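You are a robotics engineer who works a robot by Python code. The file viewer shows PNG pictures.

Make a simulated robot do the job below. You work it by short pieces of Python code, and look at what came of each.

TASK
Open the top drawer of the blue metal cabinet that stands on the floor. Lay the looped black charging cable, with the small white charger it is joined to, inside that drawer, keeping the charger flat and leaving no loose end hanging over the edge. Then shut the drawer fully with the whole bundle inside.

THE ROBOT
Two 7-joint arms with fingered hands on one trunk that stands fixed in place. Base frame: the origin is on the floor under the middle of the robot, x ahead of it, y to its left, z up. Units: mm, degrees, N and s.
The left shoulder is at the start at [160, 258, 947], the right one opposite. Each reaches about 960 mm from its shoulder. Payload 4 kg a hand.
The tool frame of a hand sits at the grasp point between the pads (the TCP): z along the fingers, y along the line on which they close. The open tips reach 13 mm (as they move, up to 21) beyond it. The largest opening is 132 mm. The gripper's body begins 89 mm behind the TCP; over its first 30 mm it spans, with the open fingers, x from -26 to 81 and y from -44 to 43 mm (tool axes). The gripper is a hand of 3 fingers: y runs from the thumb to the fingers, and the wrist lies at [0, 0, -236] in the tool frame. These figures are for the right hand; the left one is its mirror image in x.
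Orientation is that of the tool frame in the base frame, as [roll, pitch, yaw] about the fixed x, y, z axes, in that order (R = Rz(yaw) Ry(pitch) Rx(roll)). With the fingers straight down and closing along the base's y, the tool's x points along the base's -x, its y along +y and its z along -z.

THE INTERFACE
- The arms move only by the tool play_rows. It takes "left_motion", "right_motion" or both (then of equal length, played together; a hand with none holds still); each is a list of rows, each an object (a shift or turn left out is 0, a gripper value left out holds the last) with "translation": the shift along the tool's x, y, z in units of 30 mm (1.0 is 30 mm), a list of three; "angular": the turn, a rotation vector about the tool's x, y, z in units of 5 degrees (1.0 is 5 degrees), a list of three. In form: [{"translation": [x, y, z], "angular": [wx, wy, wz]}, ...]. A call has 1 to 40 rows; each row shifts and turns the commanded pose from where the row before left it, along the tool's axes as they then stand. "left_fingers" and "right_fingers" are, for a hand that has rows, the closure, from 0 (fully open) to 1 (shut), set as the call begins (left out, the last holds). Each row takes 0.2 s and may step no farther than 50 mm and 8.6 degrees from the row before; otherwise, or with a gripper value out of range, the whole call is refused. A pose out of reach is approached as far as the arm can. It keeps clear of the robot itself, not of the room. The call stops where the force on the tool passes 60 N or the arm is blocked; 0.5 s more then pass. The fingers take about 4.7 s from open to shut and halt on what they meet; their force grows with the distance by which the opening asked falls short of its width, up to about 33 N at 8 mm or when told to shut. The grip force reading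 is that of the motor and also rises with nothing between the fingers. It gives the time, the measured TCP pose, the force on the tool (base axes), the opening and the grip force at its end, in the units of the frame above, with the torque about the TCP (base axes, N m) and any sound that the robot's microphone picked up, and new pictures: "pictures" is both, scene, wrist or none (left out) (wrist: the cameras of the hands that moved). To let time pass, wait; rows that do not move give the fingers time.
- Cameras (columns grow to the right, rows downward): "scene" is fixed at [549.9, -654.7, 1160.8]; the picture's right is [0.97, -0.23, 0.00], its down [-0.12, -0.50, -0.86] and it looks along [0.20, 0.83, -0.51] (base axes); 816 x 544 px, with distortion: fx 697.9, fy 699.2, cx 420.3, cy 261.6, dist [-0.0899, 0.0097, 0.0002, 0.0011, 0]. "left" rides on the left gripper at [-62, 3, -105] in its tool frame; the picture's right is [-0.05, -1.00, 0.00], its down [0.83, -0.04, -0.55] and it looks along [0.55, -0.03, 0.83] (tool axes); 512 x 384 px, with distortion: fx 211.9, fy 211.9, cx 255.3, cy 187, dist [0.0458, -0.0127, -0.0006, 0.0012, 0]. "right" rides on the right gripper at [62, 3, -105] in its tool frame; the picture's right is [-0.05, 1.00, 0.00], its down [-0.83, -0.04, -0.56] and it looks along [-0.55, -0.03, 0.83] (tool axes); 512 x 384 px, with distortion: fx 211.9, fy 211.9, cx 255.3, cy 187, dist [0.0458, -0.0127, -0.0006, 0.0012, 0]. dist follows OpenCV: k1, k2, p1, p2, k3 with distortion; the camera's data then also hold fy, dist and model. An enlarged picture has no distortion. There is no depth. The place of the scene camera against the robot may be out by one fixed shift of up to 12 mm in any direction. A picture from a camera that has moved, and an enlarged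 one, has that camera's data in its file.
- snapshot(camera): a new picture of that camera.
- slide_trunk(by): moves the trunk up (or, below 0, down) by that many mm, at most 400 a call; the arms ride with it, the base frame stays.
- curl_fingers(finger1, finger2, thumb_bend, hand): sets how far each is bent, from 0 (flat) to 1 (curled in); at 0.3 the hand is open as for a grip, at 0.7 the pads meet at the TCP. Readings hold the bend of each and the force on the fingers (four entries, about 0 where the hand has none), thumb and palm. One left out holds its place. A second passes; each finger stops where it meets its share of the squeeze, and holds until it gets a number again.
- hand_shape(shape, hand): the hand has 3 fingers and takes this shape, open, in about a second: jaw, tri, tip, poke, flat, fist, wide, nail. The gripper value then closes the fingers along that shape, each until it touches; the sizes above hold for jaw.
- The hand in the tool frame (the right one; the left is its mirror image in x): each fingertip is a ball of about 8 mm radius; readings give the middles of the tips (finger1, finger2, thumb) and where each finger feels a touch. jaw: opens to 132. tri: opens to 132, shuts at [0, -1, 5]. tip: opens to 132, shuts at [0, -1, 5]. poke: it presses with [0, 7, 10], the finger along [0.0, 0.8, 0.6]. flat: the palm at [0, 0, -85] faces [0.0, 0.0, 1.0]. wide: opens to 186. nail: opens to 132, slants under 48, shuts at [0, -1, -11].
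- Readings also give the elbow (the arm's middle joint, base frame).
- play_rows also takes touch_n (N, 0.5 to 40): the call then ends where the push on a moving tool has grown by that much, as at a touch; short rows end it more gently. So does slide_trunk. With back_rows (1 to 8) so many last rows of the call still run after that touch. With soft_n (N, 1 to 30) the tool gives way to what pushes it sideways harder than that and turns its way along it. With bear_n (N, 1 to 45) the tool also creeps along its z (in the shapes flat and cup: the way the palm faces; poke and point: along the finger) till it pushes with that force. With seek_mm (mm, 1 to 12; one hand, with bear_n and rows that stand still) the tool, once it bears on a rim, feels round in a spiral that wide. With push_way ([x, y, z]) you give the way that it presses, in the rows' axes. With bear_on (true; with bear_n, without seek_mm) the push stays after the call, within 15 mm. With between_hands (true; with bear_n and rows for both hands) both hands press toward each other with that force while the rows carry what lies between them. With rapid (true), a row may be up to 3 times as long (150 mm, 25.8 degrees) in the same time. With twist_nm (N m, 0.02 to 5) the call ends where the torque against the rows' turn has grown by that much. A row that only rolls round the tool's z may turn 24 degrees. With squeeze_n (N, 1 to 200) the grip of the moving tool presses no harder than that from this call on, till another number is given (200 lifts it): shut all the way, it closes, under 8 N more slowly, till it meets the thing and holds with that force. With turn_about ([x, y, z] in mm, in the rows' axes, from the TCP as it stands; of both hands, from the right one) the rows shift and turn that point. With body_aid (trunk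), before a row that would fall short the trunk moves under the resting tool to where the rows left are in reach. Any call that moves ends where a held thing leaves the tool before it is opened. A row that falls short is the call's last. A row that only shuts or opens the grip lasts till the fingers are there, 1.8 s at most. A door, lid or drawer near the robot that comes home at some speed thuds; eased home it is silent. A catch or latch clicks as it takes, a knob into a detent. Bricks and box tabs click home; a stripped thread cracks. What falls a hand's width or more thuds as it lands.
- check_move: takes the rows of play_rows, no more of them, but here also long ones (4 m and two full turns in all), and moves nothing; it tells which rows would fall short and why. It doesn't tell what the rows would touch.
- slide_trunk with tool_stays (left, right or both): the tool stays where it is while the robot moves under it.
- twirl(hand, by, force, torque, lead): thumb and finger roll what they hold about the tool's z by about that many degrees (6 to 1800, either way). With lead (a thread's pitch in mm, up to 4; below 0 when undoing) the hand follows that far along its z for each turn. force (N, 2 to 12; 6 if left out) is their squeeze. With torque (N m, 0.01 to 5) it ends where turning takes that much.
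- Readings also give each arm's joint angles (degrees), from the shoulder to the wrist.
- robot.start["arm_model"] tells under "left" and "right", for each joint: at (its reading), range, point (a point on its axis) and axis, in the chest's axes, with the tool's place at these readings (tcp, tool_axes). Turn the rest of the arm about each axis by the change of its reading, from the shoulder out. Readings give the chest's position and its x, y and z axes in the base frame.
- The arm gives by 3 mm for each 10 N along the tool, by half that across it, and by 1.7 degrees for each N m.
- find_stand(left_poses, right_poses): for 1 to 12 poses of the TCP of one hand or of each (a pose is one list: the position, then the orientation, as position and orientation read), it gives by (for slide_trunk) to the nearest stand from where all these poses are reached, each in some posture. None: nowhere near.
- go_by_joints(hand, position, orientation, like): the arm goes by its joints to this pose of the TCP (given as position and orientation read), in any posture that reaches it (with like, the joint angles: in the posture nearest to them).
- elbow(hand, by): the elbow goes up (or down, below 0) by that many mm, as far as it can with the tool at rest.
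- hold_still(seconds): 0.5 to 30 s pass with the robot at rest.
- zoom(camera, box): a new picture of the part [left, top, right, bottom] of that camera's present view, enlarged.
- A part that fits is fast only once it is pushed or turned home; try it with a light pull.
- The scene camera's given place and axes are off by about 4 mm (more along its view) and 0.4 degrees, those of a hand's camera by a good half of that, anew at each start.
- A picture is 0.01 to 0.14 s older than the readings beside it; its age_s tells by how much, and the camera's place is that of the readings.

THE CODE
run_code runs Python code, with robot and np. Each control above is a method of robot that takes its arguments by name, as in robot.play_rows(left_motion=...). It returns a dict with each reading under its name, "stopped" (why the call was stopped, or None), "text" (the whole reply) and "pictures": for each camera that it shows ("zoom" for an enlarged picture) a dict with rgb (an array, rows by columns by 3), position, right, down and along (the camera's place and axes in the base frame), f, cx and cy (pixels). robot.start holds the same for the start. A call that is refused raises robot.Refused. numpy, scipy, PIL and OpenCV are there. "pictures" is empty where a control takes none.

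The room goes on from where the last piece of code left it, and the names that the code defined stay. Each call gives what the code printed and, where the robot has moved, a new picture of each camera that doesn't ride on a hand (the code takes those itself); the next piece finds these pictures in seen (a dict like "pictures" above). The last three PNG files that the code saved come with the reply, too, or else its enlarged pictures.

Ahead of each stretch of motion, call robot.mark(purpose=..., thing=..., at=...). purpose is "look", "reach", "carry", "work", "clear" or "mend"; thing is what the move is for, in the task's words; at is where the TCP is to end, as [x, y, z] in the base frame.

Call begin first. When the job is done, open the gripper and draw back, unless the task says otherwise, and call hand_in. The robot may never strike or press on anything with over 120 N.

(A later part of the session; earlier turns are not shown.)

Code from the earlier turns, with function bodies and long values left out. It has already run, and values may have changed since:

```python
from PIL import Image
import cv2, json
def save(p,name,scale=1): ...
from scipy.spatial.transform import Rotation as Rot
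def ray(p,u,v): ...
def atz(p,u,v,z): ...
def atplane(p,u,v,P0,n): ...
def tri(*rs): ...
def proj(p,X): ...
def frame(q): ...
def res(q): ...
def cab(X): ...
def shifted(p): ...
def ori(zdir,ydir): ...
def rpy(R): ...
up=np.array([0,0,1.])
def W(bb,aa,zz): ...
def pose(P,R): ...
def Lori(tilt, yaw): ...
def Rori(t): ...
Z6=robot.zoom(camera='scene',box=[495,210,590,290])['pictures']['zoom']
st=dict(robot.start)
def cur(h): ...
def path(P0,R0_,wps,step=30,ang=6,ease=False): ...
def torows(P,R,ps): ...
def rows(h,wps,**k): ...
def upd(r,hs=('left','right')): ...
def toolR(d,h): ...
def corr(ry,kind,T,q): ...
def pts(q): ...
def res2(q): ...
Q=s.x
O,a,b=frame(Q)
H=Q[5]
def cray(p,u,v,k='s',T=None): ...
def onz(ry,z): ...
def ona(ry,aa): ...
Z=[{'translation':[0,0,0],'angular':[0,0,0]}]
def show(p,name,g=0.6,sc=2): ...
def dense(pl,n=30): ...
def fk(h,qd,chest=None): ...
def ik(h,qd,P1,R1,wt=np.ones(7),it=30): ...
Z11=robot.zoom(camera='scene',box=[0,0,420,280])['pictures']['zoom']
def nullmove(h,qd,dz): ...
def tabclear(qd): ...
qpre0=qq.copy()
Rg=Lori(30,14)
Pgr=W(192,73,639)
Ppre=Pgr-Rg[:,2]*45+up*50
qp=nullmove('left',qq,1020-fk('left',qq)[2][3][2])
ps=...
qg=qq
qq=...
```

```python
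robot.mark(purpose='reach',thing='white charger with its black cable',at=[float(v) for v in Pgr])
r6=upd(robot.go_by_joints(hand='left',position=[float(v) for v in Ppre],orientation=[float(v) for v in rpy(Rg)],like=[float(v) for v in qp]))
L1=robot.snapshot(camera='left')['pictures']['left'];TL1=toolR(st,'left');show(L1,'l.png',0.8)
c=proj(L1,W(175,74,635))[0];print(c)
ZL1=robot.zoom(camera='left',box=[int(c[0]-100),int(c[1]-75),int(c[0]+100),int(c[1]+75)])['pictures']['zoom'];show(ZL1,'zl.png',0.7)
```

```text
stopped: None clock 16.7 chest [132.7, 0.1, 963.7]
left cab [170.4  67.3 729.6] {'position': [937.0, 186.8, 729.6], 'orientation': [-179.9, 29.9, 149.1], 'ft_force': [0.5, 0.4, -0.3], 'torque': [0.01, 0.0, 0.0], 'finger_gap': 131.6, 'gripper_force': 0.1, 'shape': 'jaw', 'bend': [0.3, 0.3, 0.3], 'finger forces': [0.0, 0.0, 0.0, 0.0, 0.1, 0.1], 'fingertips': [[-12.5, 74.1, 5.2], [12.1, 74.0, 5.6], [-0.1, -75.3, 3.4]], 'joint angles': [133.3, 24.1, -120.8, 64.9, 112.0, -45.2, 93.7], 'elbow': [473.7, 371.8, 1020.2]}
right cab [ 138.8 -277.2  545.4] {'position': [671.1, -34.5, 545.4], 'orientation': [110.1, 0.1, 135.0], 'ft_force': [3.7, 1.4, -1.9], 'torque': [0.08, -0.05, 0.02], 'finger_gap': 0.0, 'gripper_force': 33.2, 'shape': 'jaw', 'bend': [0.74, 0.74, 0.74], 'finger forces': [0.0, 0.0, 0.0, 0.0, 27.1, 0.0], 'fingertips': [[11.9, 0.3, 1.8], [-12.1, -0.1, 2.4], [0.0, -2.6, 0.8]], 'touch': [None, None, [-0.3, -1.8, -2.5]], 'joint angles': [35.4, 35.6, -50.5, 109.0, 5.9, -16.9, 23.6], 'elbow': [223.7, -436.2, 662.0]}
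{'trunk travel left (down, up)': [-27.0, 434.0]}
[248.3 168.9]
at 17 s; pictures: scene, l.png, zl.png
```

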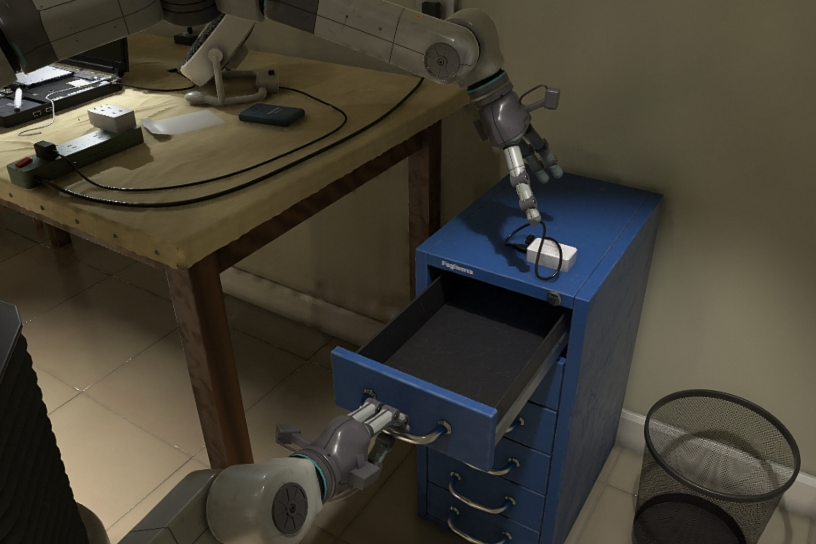

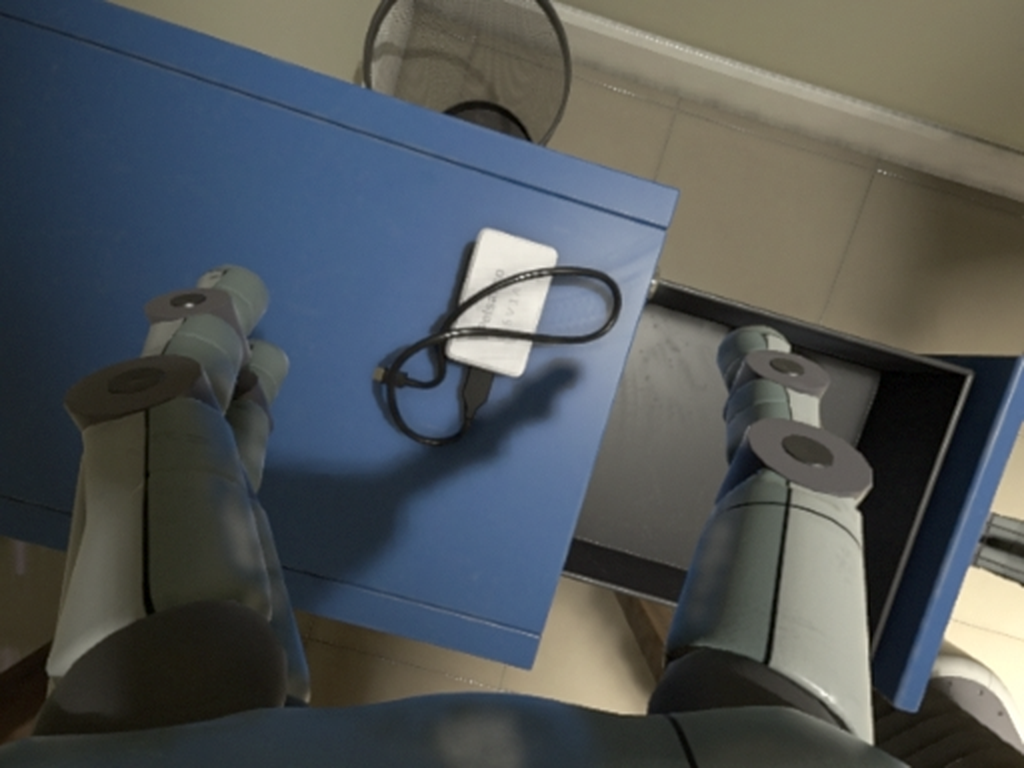

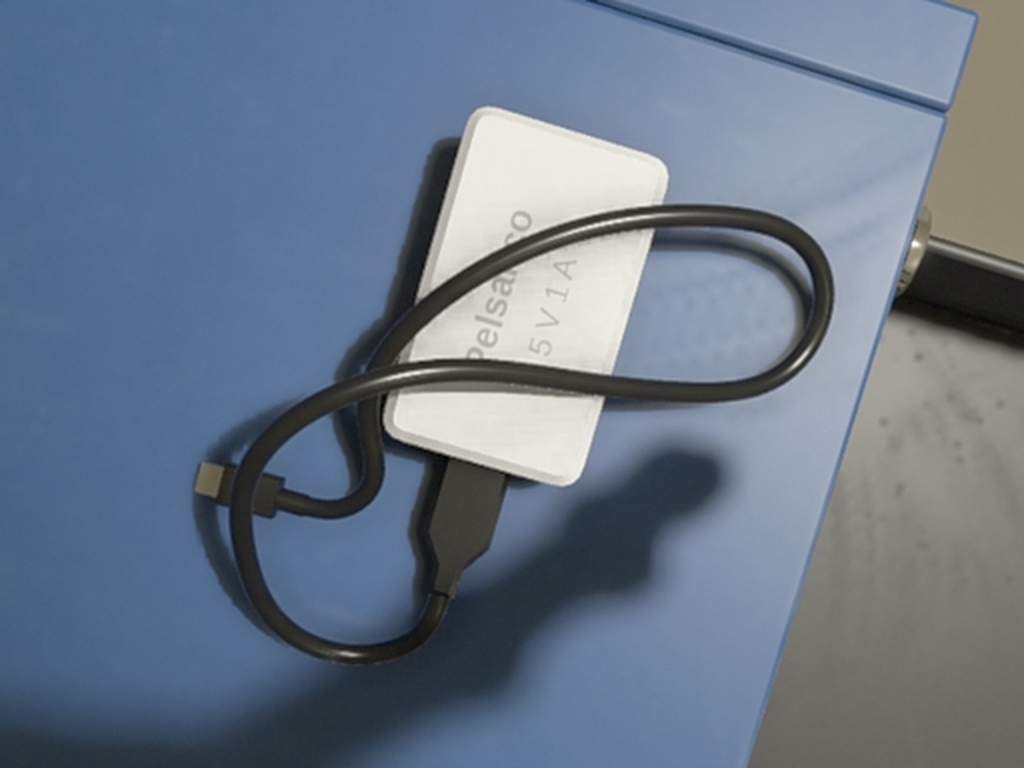

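```python
for n,u1,u2 in [('FL',(598,530),(576,494)),('FR',(1162,688),(673,162)),('BR',(1290,530),(474,100))]:
    X,e=tri(cray(Z6,u1[0]/2,u1[1]/2),ray(ZL1,u2[0]/2,u2[1]/2));print(n,cab(X),e,cab(atz(ZL1,u2[0]/2,u2[1]/2,640.3)))
print('BL',cab(atz(ZL1,378/2,433/2,640.3)))
print('cab corners',cab(atz(L1,679/2,189/2,H)),cab(atz(L1,531/2,670/2,H)))
print('drawer',[cab(atz(L1,u/2,v/2,574)) for u,v in [(966,376),(665,286),(565,572),(872,650)]])
for uv,zz in [((420,315),644),((385,355),642),((370,420),634),((655,217),643),((605,386),645)]: print(cab(atz(ZL1,uv[0]/2,uv[1]/2,zz)))
Z12=robot.zoom(camera='scene',box=[470,130,620,290])['pictures']['zoom']
P,R=cur('left')
def sproj(p,X):
    X=np.atleast_2d(X);o=np.array(p['position'])
    return proj(p,Rot.from_rotvec(np.radians(Q[16:19])).inv().apply(X-o-Q[13:16])+o)
im=cv2.resize((255*(Z12['rgb']/255.)**0.6).astype(np.uint8),None,fx=2,fy=2,interpolation=cv2.INTER_CUBIC)
for t in st['left_fingertips']:
    X=P+R@np.array(t);u=sproj(Z12,X)[0]*2;rad=8*Z12['f']*2/((X-Z12['position'])@Z12['along'])
    cv2.circle(im,(int(u[0]),int(u[1])),int(rad),(255,0,0),1)
Image.fromarray(im).save('z12.png')
```

```text
FL [158.9  56.6 638.9] [0.5, 0.5] [158.5  56.5 640.3]
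FR [224.9  56.9 638.9] [0.3, 0.3] [224.3  56.9 640.3]
BR [224.8  96.4 639.2] [0.2, 0.2] [224.3  96.1 640.3]
BL [159.   96.2 640.3]
cab corners [277.3   3.9 619.9] [  2.    3.1 619.9]
drawer [array([ 237.9, -224.2,  574. ]), array([238.7, -20.2, 574. ]), array([ 38.7, -13.4, 574. ]), array([  45.8, -227. ,  574. ])]
[182.7  94.3 644. ]
[173.7  98.8 642. ]
[160.7  99.2 634. ]
[212.9  57.3 643. ]
[179.8  57.4 645. ]
at 17 s; pictures: z12.png
```

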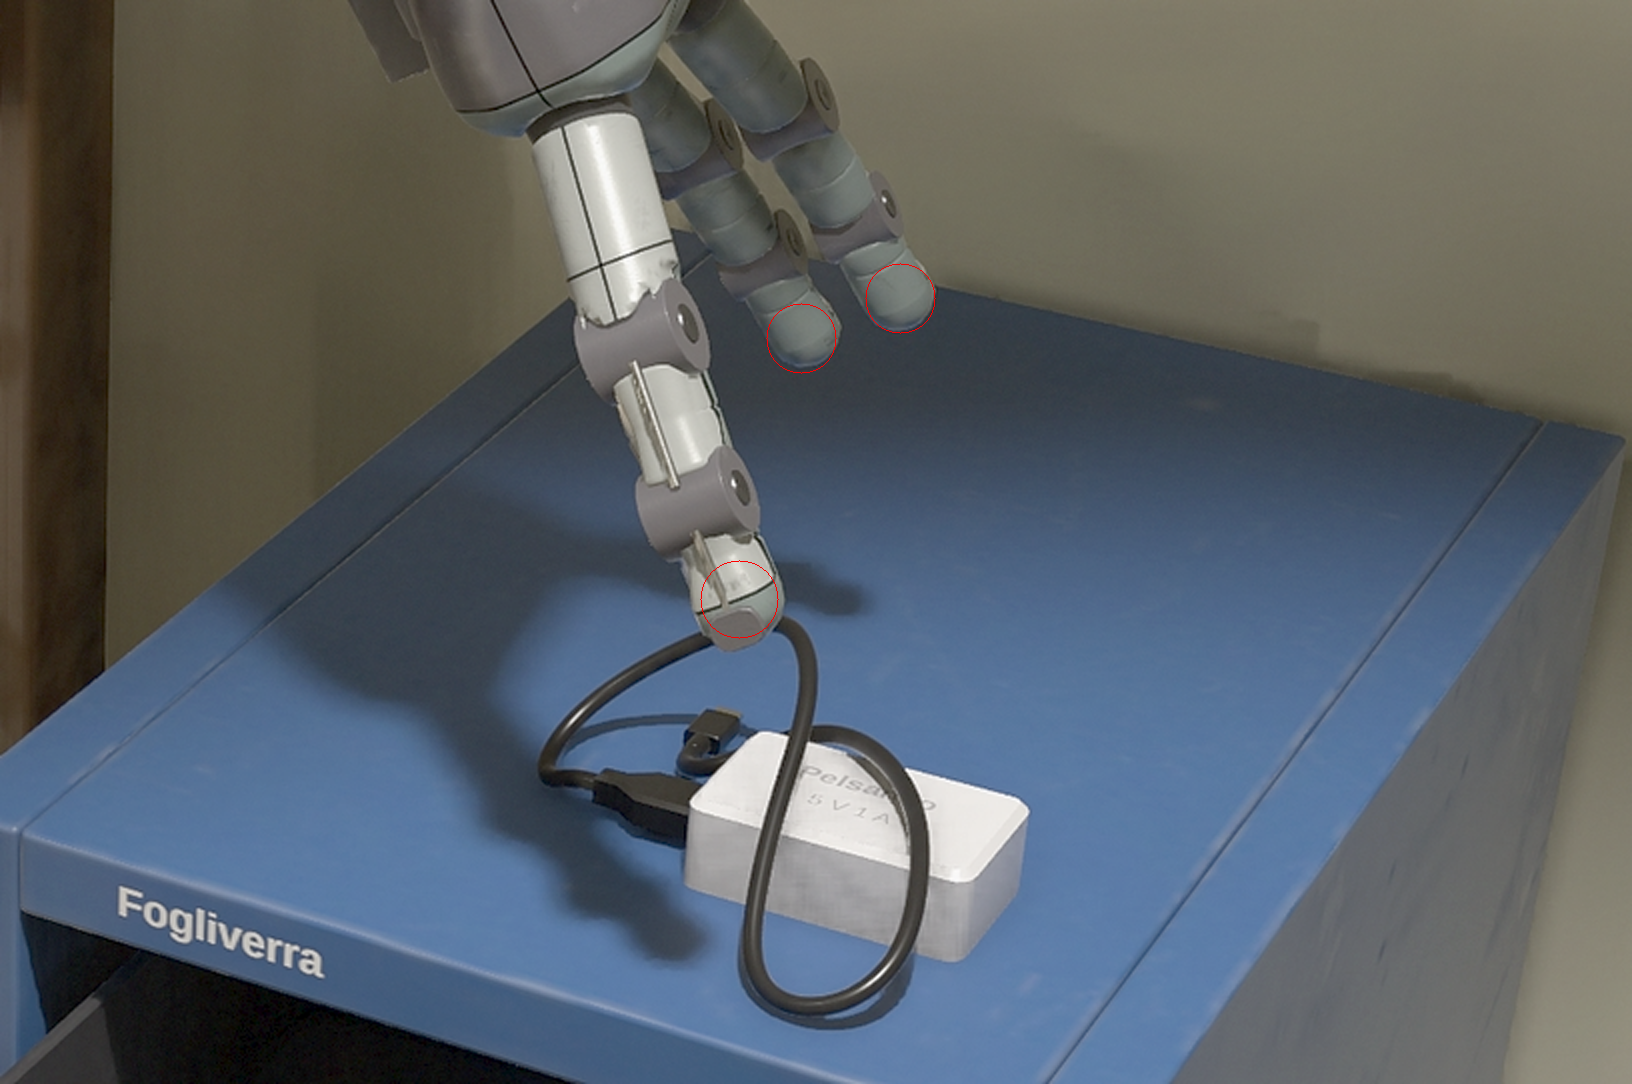

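```python
def Lori2(tilt,yaw,roll):
    d=b*np.cos(np.radians(yaw))+a*np.sin(np.radians(yaw))
    return Rot.from_rotvec(d*np.radians(roll)).as_matrix()@Lori(tilt,yaw)
def bez(P0,R0_,ctrl,R1_,n):
    from scipy.special import comb
    C=[P0]+list(ctrl);m=len(C)-1;rv=Rot.from_matrix(R0_.T@R1_).as_rotvec();out=[]
    for i in range(1,n+1):
        t=i/n;t=0.3*t+0.7*(3*t*t-2*t**3)
        out.append((sum(comb(m,k)*t**k*(1-t)**(m-k)*C[k] for k in range(m+1)),R0_@Rot.from_rotvec(rv*t).as_matrix()))
    return out
def tips(h):
    P,R=cur(h);return [cab(P+R@np.array(t)) for t in st[h+'_fingertips']]
Rg=Lori2(31,8,3);Pgr=W(197.5,75.5,633.3)-Rg[:,2]*5
print([cab(Pgr+Rg@np.array(t)) for t in ([-12,28,5],[12,28,5],[0,-28,4])],np.linalg.norm(Pgr-Rg[:,2]*236-fk('left',st['left_joint angles'])[2][1]))
P,R=cur('left')
ps=bez(P,R,[Pgr+up*70,Pgr+up*50,Pgr+up*9],Rg,15)
ck=robot.check_move(left_motion=torows(P,R,ps+[(Pgr-up*2,Rg)]));print(ck['text'])
if ck['text'].startswith('every'):
    r7=upd(robot.play_rows(left_motion=torows(P,R,ps),left_fingers=0.54,pictures='both'),('left',));print(tips('left'))
    show(r7['pictures']['left'],'l.png',0.8)
    show(robot.zoom(camera='scene',box=[480,190,610,300])['pictures']['zoom'],'z.png',0.6,1.5)
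```

```text
[array([203.8, 104.3, 640.9]), array([183.4, 102.1, 628.6]), array([200.9,  47.7, 632.7])] 703.282494059316
every row is in reach
left fingertips at the last pose, as now bent (base frame): [[1014.0, 226.0, 640.0], [998.0, 239.0, 627.0], [916.0, 114.0, 626.0]]
stopped: None clock 20.1 chest [133.1, -0.1, 963.4]
left cab [195.1  75.  644.5] {'position': [959.9, 174.8, 644.5], 'orientation': [176.4, 30.8, 140.9], 'ft_force': [0.2, 0.2, -0.2], 'torque': [-0.04, -0.02, 0.05], 'finger_gap': 59.9, 'gripper_force': 0.1, 'shape': 'jaw', 'bend': [0.52, 0.52, 0.52], 'finger forces': [0.1, 0.0, 0.0, 0.1, 0.0, 0.0], 'fingertips': [[-11.8, 38.1, 5.0], [12.1, 38.0, 4.4], [0.2, -39.4, 4.1]], 'joint angles': [121.6, 17.7, -117.2, 51.5, 111.5, -41.3, 80.7], 'elbow': [493.5, 335.6, 957.6], "joints allow a turn about the tool's z of": [250.0, -110.0]}
{'trunk travel left (down, up)': [-27.0, 434.0]}
[array([202.6, 114.3, 648.3]), array([181.9, 112.1, 636.6]), array([202.3,  36.5, 638.8])]
at 20 s; pictures: scene, l.png, z.png
```

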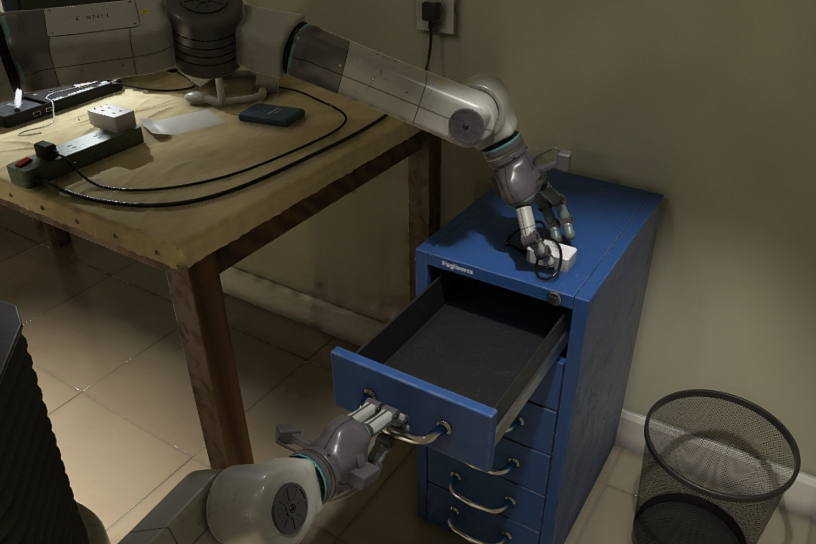

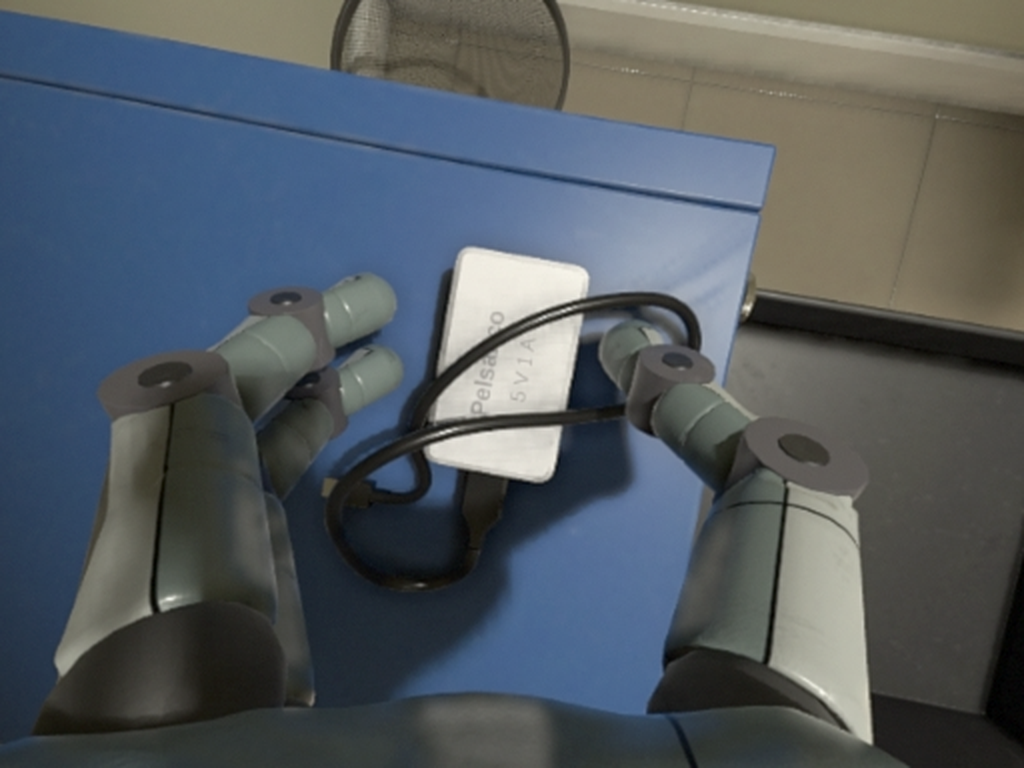

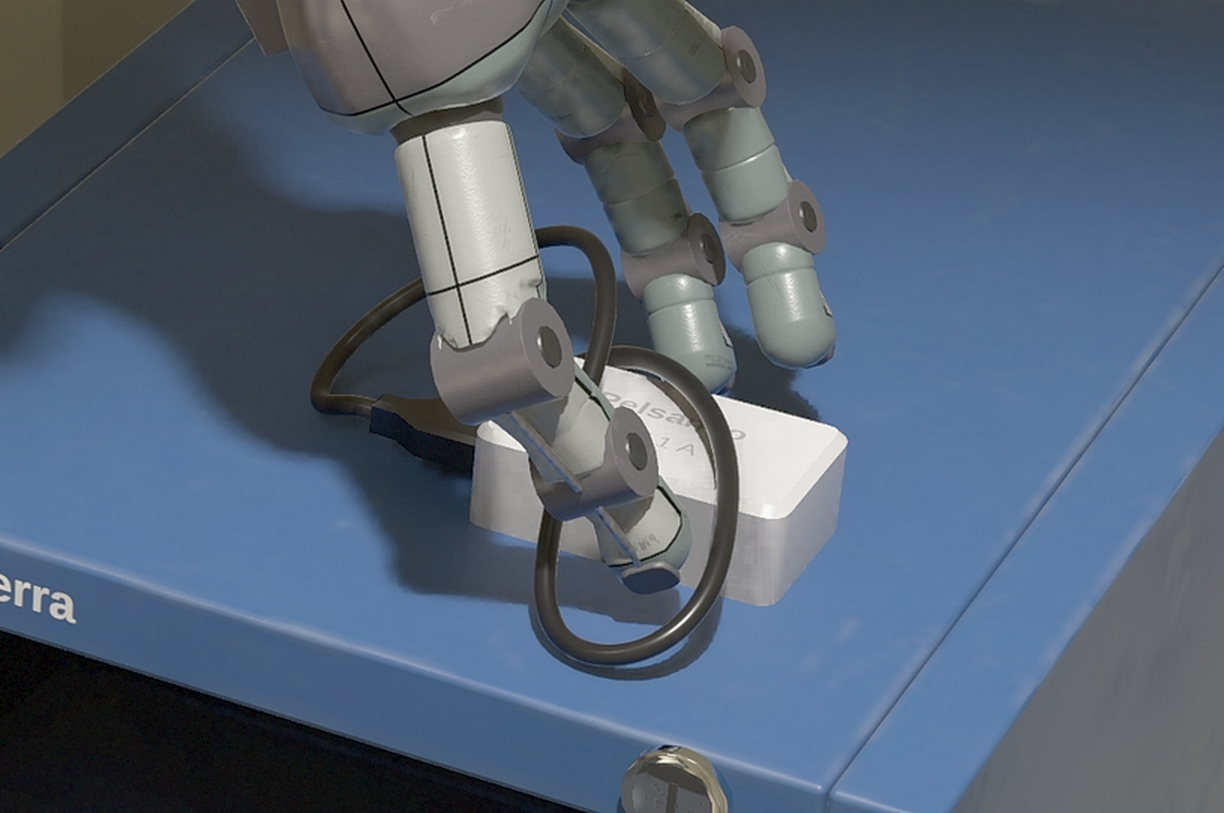

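```python
Rg=Lori2(29,8,3);Pgr=W(195.5,73,638.5)
rw=rows('left',[(Pgr,Rg,4)])
ck=robot.check_move(left_motion=rw);print(ck['text'])
if ck['text'].startswith('every'):
    r8=upd(robot.play_rows(left_motion=rw,touch_n=2),('left',));print(tips('left'))
    r9=upd(robot.play_rows(left_motion=Z,left_fingers=1.0,squeeze_n=12,pictures='both'),('left',));print(tips('left'))
    show(r9['pictures']['left'],'l.png',0.8)
    show(robot.zoom(camera='scene',box=[480,190,610,300])['pictures']['zoom'],'z.png',0.6,1.5)
```

```text
every row is in reach
left fingertips at the last pose, as now bent (base frame): [[992.0, 196.0, 642.0], [975.0, 209.0, 631.0], [937.0, 141.0, 633.0]]
stopped: None clock 21.3 chest [133.2, -0.2, 963.4]
left cab [195.8  73.3 639.2] {'position': [959.2, 173.1, 639.2], 'orientation': [176.9, 29.1, 141.5], 'ft_force': [0.3, 0.7, 0.4], 'torque': [-0.04, -0.03, 0.0], 'finger_gap': 59.9, 'gripper_force': 0.0, 'shape': 'jaw', 'bend': [0.52, 0.52, 0.52], 'finger forces': [0.1, 0.1, 0.0, 0.0, 0.0, 0.0], 'fingertips': [[-11.8, 38.1, 5.0], [12.1, 38.0, 4.4], [0.2, -39.4, 4.1]], 'joint angles': [120.6, 16.0, -116.5, 48.5, 111.9, -43.7, 80.0], 'elbow': [497.5, 323.1, 948.4], "joints allow a turn about the tool's z of": [250.0, -100.0]}
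{'trunk travel left (down, up)': [-27.0, 434.0]}
[array([203.1, 112.7, 642.4]), array([182.1, 110.2, 631.3]), array([203.1,  34.8, 633.7])]
stopped: None clock 23.0 chest [133.1, -0.2, 963.4]
left cab [195.7  73.7 639.3] {'position': [959.4, 173.4, 639.3], 'orientation': [176.6, 29.2, 141.3], 'ft_force': [1.4, 0.6, 2.0], 'mean force': [0.14, 0.24, 1.07], 'torque': [0.1, -0.02, -0.02], 'finger_gap': 35.1, 'gripper_force': 12.2, 'shape': 'jaw', 'bend': [0.59, 0.58, 0.6], 'finger forces': [5.7, 7.7, 0.1, 0.1, 10.8, 0.1], 'fingertips': [[-12.1, 26.7, 5.5], [12.8, 28.1, 4.6], [-0.1, -25.1, 3.6]], 'touch': [[-11.3, 21.2, 5.8], [12.8, 24.6, 7.9], [-0.2, -19.0, 4.9]], 'joint angles': [120.6, 16.0, -116.6, 48.6, 111.8, -43.6, 80.1], 'elbow': [492.9, 325.0, 952.1], "joints allow a turn about the tool's z of": [250.0, -100.0]}
{'trunk travel left (down, up)': [-27.0, 434.0]}
[array([205.2, 101.8, 641.8]), array([183. , 100.8, 630.5]), array([201. ,  49.3, 634.9])]
at 23 s; pictures: scene, l.png, z.png
```

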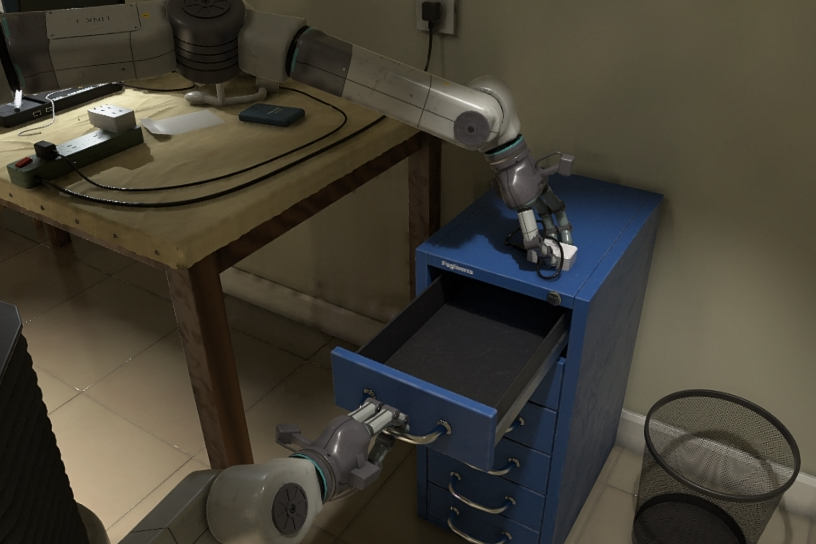

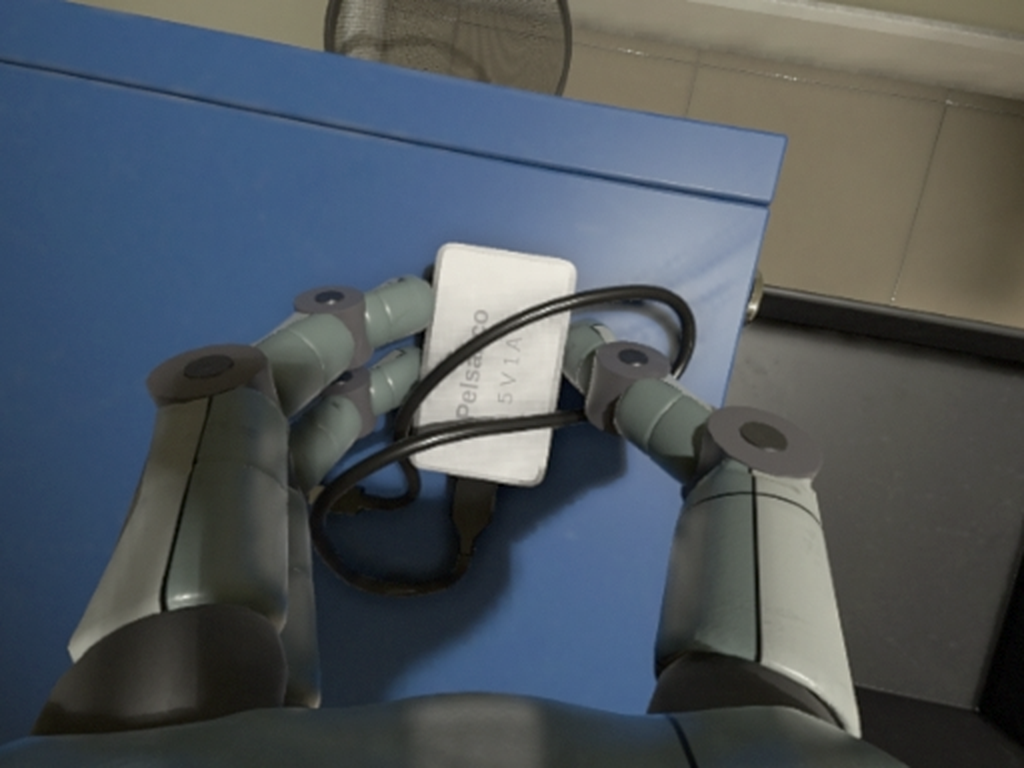

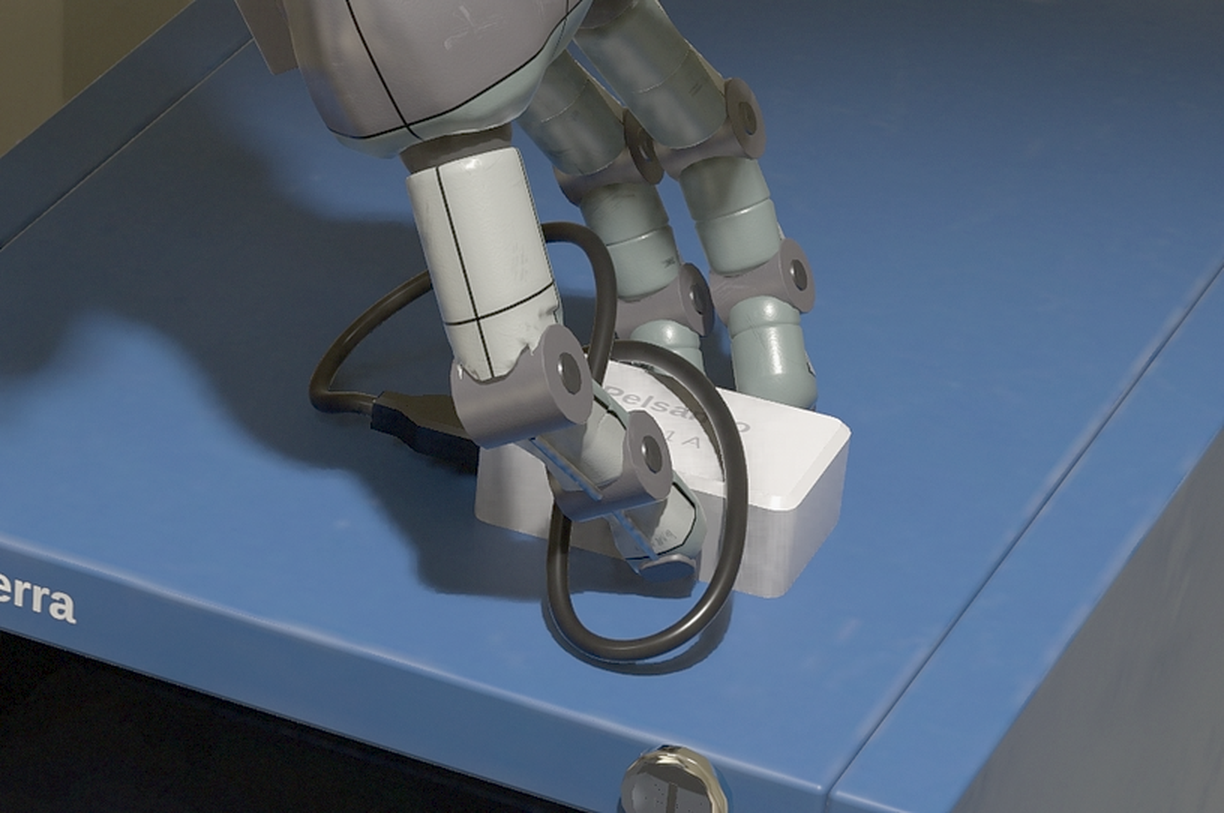

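```python
P,R=cur('left');Pheld=P.copy();Rheld=R.copy()
Ppl=W(178,-112,Pheld[2]-105.5)
robot.mark(purpose='carry',thing='white charger with its black cable',at=[float(v) for v in Ppl])
ps=bez(P,R,[P+up*25,P+up*45-a*12-b*2],R,7)
r10=upd(robot.play_rows(left_motion=torows(P,R,ps),pictures='both'),('left',))
show(r10['pictures']['left'],'l.png',0.8)
show(robot.zoom(camera='scene',box=[470,160,620,300])['pictures']['zoom'],'z.png',0.6,1.5)
show(robot.zoom(camera='right',box=[340,50,480,160])['pictures']['zoom'],'zr.png',0.6,1.5)
qq=st['left_joint angles']
for wp in [W(178,-112,670),W(178,-112,600),Ppl]:
    P0,R0_=fk('left',qq)[:2]
    for P1,R1_ in path(P0,R0_,[(wp,Rheld,10)]): qq,e=ik('left',qq,P1,R1_)
    print(qq,e.round(1),cab(fk('left',qq)[2][3]),tabclear(qq))
```

```text
stopped: None clock 24.8 chest [133.0, -0.1, 964.0]
left cab [192.2  60.5 684.5] {'position': [947.6, 166.6, 684.5], 'orientation': [176.8, 29.2, 141.4], 'ft_force': [-0.7, -0.3, -0.4], 'torque': [-0.04, -0.01, -0.01], 'finger_gap': 35.1, 'gripper_force': 8.5, 'shape': 'jaw', 'bend': [0.59, 0.58, 0.6], 'finger forces': [4.5, 4.3, 0.0, 0.1, 9.0, 0.0], 'fingertips': [[-12.8, 26.3, 4.7], [12.8, 28.1, 4.6], [-0.1, -25.1, 3.6]], 'touch': [[-11.0, 20.5, 4.4], [11.6, 21.9, 4.6], [0.2, -18.4, 5.4]], 'joint angles': [127.0, 19.0, -119.0, 57.1, 111.8, -44.3, 85.1], 'elbow': [490.5, 341.3, 985.6], "joints allow a turn about the tool's z of": [250.0, -100.0]}
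{'trunk travel left (down, up)': [-27.0, 434.0]}
[ 142.3   18.  -136.7   94.6   89.9  -28.7  130.3] 0.0 [-269.2 -152.7 1065.6] 183.0
[ 135.4   15.4 -140.7   91.    79.9  -23.2  138.5] 0.0 [-249.1 -151.3 1027.3] 133.0
[ 127.    13.7 -142.1   85.1   70.3  -20.1  144.9] 0.1 [-235.4 -150.8  979. ] 86.0
at 25 s; pictures: scene, l.png, z.png, zr.png
```

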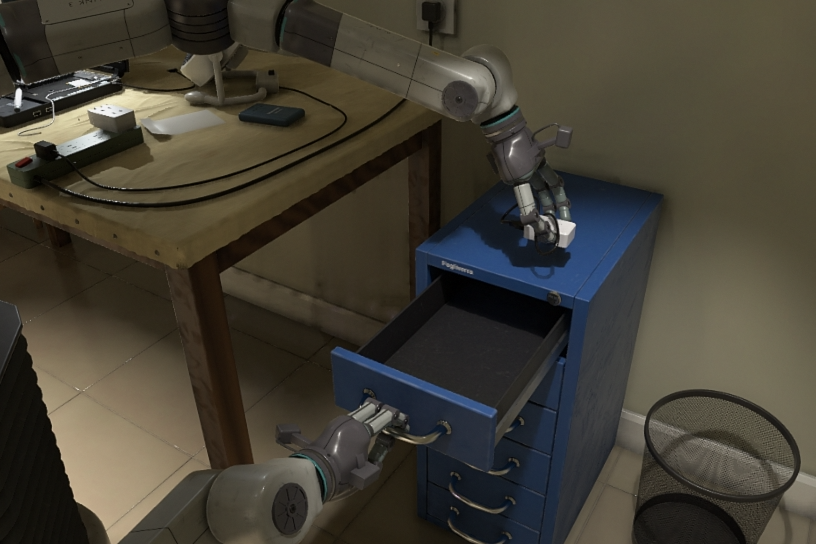

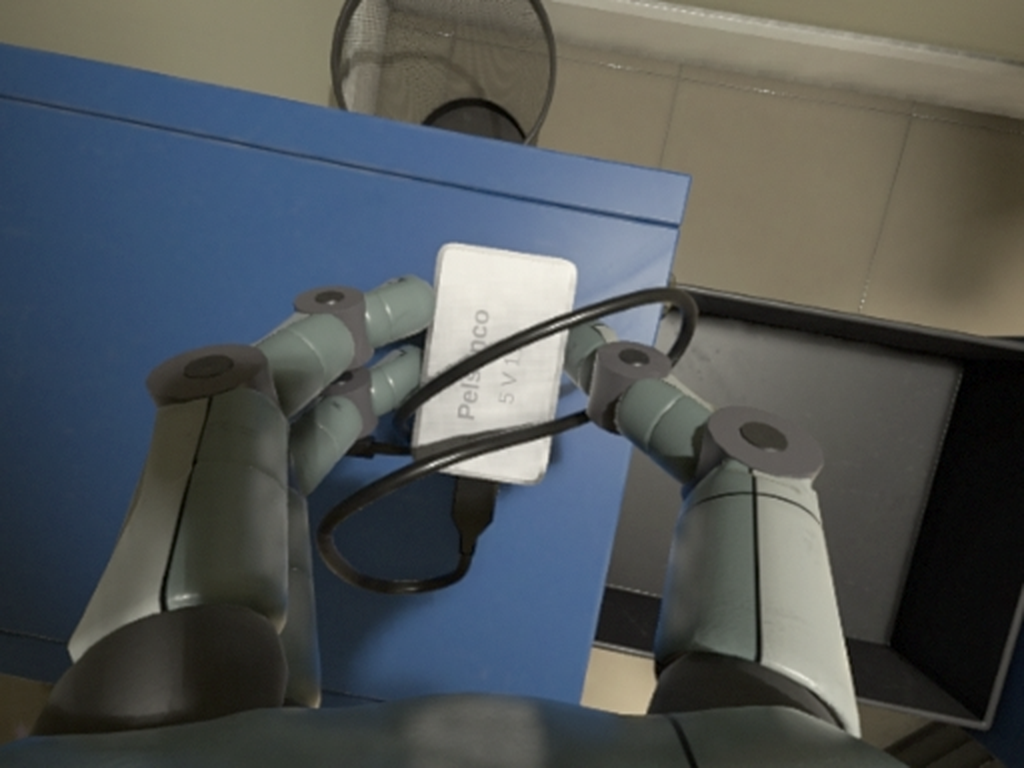

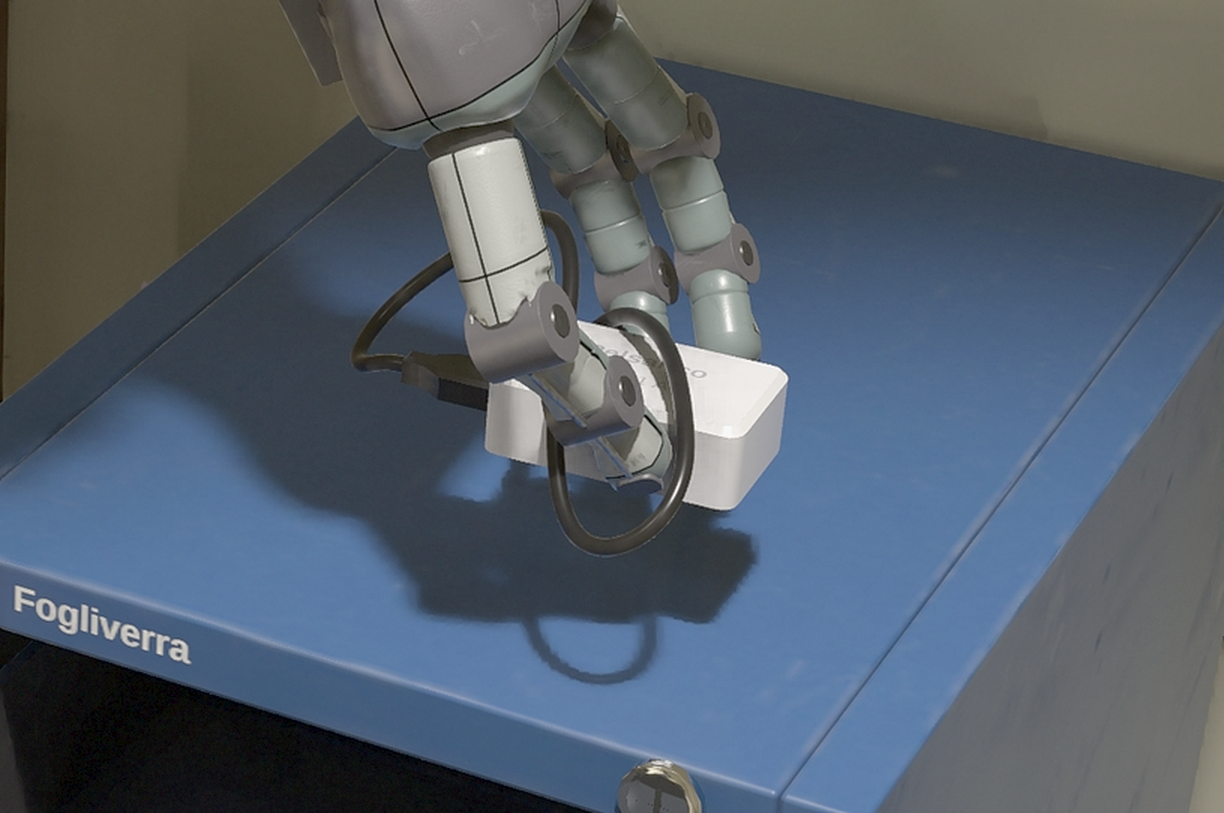

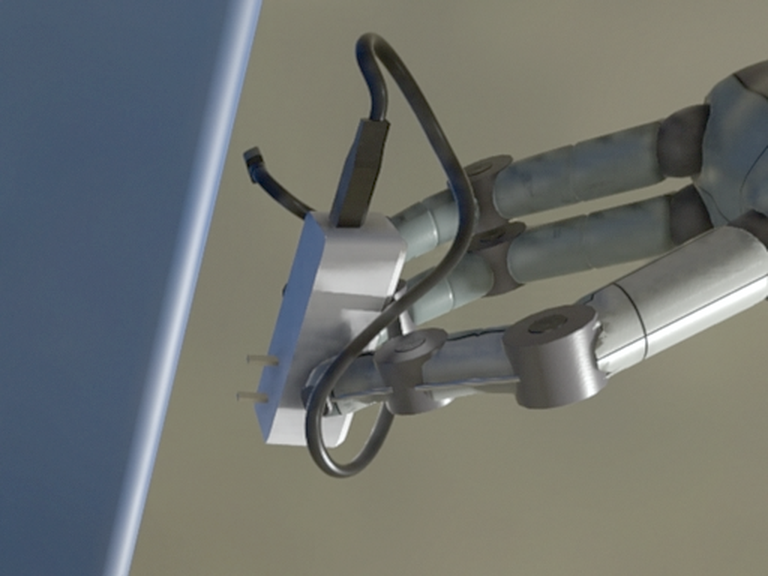

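```python
P,R=cur('left')
ps=bez(P,R,[W(184,-30,695),W(172,-105,700),W(170,-98,660),W(171,-98,578)],Rheld,17)
print([tuple(cab(p[0]).round()) [1:] for p in ps][4:13])
ck=robot.check_move(left_motion=torows(P,R,ps+[(W(176,-110,555),Rheld),(W(180,-122,532),Rheld)]));print(ck['text'])
if ck['text'].startswith('every'):
    r11=upd(robot.play_rows(left_motion=torows(P,R,ps),pictures='both'))
    print('clear',tabclear(st['left_joint angles']))
    L2=r11['pictures']['left'];show(L2,'l.png',0.7)
    show(robot.zoom(camera='scene',box=[380,230,600,420])['pictures']['zoom'],'z.png',0.6,1.5)
    qq=st['left_joint angles'];P0,R0_=fk('left',qq)[:2]
    for P1,R1_ in path(P0,R0_,[(W(180,-122,533),Rheld,10)]): qq,e=ik('left',qq,P1,R1_)
    print(qq,e.round(1),cab(fk('left',qq)[2][3]),tabclear(qq))
```

```text
[(np.float64(-16.0), np.float64(691.0)), (np.float64(-35.0), np.float64(690.0)), (np.float64(-53.0), np.float64(688.0)), (np.float64(-67.0), np.float64(683.0)), (np.float64(-79.0), np.float64(676.0)), (np.float64(-88.0), np.float64(667.0)), (np.float64(-93.0), np.float64(655.0)), (np.float64(-96.0), np.float64(641.0)), (np.float64(-98.0), np.float64(626.0))]
every row is in reach
left fingertips at the last pose, as now bent (base frame): [[838.0, 58.0, 534.0], [823.0, 73.0, 522.0], [799.0, 24.0, 526.0]]
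stopped: None clock 29.2 chest [132.9, -0.2, 963.6]
left cab [172.1 -98.3 575.1] {'position': [821.1, 68.5, 575.1], 'orientation': [176.8, 29.2, 141.4], 'ft_force': [-0.1, 0.0, -1.1], 'torque': [-0.02, 0.0, -0.01], 'finger_gap': 35.1, 'gripper_force': 8.1, 'shape': 'jaw', 'bend': [0.59, 0.58, 0.6], 'finger forces': [4.5, 4.4, 0.0, 0.0, 9.0, 0.1], 'fingertips': [[-12.8, 26.3, 4.7], [12.8, 28.1, 4.6], [-0.1, -25.1, 3.6]], 'touch': [[-11.0, 21.4, 5.0], [11.4, 22.0, 4.8], [0.0, -18.6, 5.0]], 'joint angles': [122.0, 25.5, -123.4, 89.6, 69.8, -35.1, 131.5], 'elbow': [478.4, 382.4, 954.0], "joints allow a turn about the tool's z of": [310.0, -50.0]}
right cab [ 138.2 -276.8  546. ] {'position': [671.0, -33.8, 546.0], 'orientation': [109.9, 0.0, 134.9], 'ft_force': [1.8, 0.5, -5.2], 'torque': [0.12, -0.07, 0.03], 'finger_gap': 0.0, 'gripper_force': 33.1, 'shape': 'jaw', 'bend': [0.74, 0.74, 0.73], 'finger forces': [0.0, 0.0, 0.0, 0.0, 30.4, 0.0], 'fingertips': [[11.9, -0.4, 2.6], [-11.9, -0.7, 1.9], [0.0, -2.6, 0.8]], 'touch': [None, None, [0.0, -1.2, -2.8]], 'joint angles': [35.3, 35.5, -50.4, 109.0, 5.8, -16.7, 23.6], 'elbow': [223.7, -436.2, 662.0]}
{'trunk travel left (down, up)': [-27.0, 434.0]}
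clear 90.0
[ 116.5   21.5 -124.3   85.4   63.9  -33.   136.5] 0.0 [-268.9 -129.9  924.1] 58.0
at 29 s; pictures: scene, l.png, z.png
```

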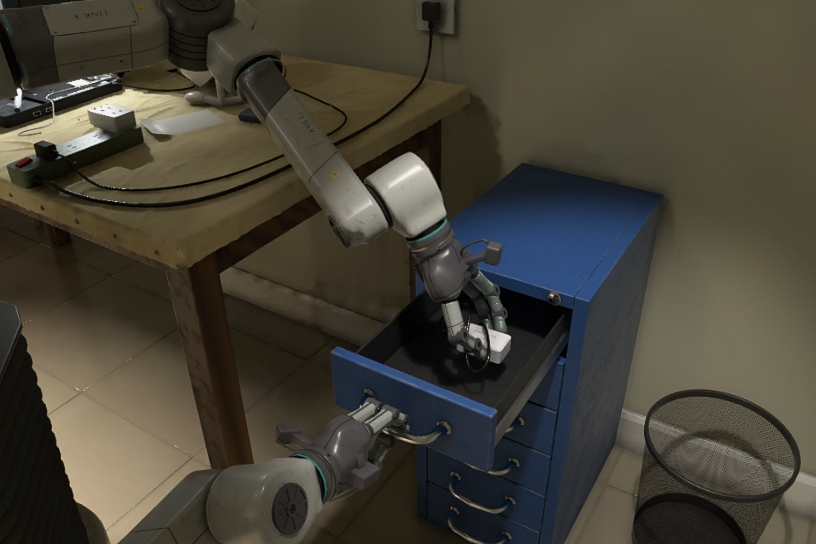

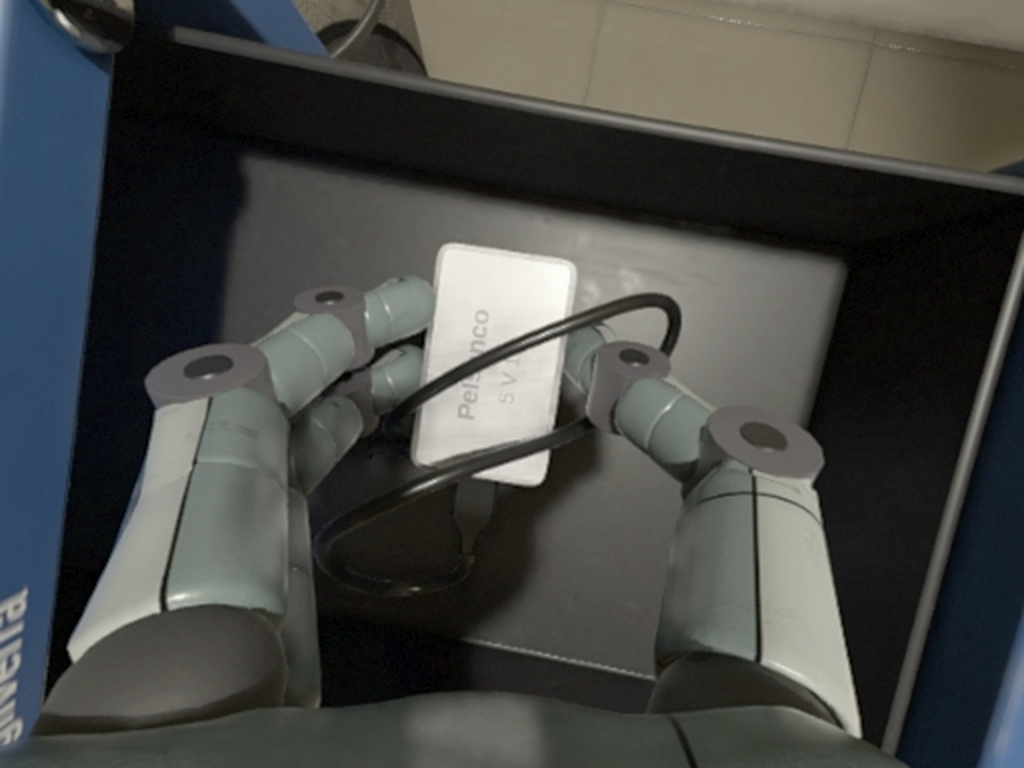

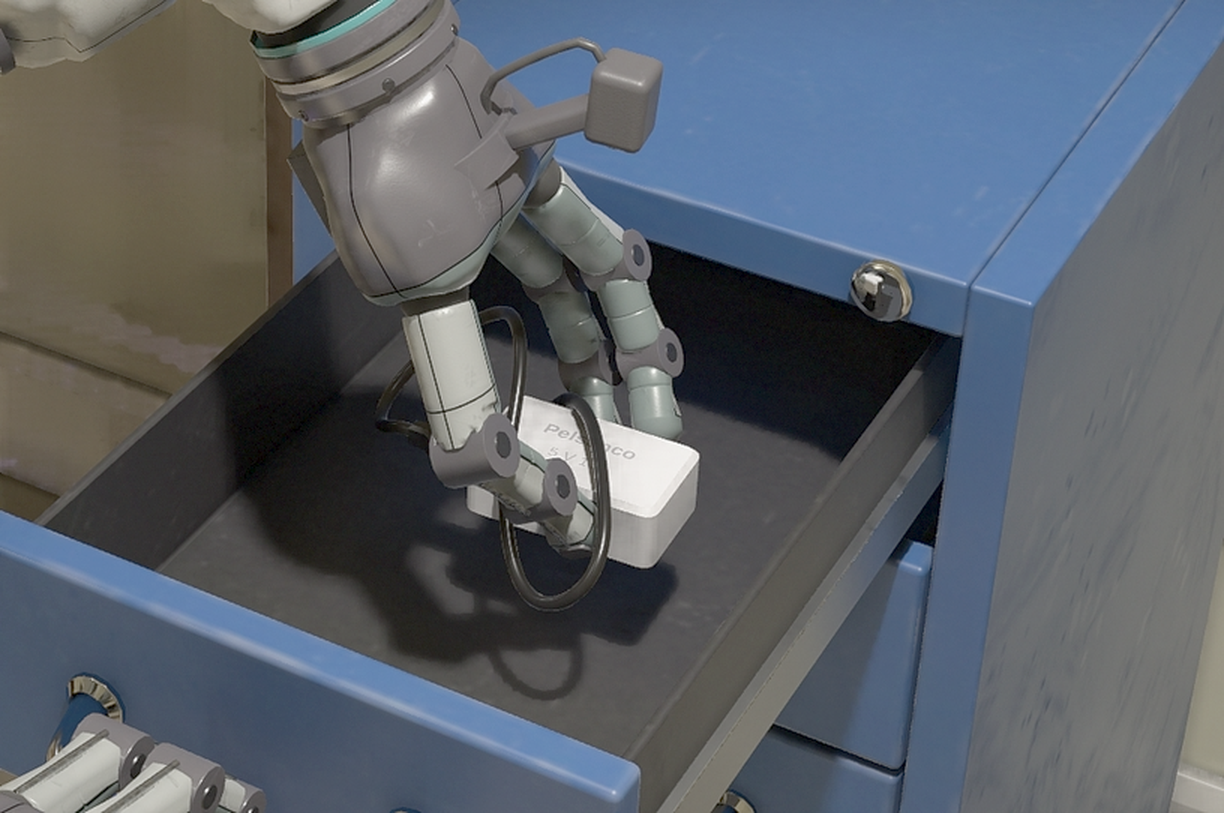

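```python
show(robot.zoom(camera='left',box=[130,150,290,310])['pictures']['zoom'],'zl.png',0.4,2)
show(robot.zoom(camera='scene',box=[200,30,500,280])['pictures']['zoom'],'z.png',0.7,1.5)
for dz in (0,30,50,70):
    qq=nullmove('left',st['left_joint angles'],dz);q1=qq.copy();P0,R0_=fk('left',qq)[:2]
    for P1,R1_ in path(P0,R0_,[(W(190,-118,533),Rheld,10)]): qq,e=ik('left',qq,P1,R1_)
    print(dz,q1,qq,e.round(1),cab(fk('left',qq)[2][3]),tabclear(qq))
print([cab(atz(L2,u/2,v/2,574)) for u,v in [(400,85),(800,160),(970,430)]],[cab(atz(L2,u/2,v/2,514)) for u,v in [(480,643),(650,675)]])
```

```text
0 [ 122.    25.5 -123.4   89.6   69.8  -35.1  131.5] [ 116.2   19.9 -124.    82.6   66.5  -32.7  134.3] 0.1 [-260.3 -134.8  922.5] 62.0
30 [ 127.5   22.  -131.8   89.8   73.1  -29.3  134.9] [ 121.1   16.7 -132.    82.9   69.4  -27.4  138.2] 0.1 [-245.8 -142.4  947.4] 75.0
50 [ 131.4   18.7 -138.    89.9   75.6  -24.6  137.6] [ 124.5   13.8 -137.9   83.    71.4  -23.2  141.5] 0.1 [-233.6 -151.   965.1] 85.0
70 [ 135.2   14.6 -144.6   90.1   78.2  -19.2  140.7] [ 127.7   10.3 -144.1   83.1   73.3  -18.5  145.3] 0.1 [-219.8 -162.9  982.5] 95.0
[array([238.4, -53.8, 574. ]), array([ 237.5, -164.8,  574. ]), array([ 174.2, -227. ,  574. ])] [array([  38.7, -106.9,  514. ]), array([  40.3, -183.9,  514. ])]
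at 29 s; pictures: zl.png, z.png
```

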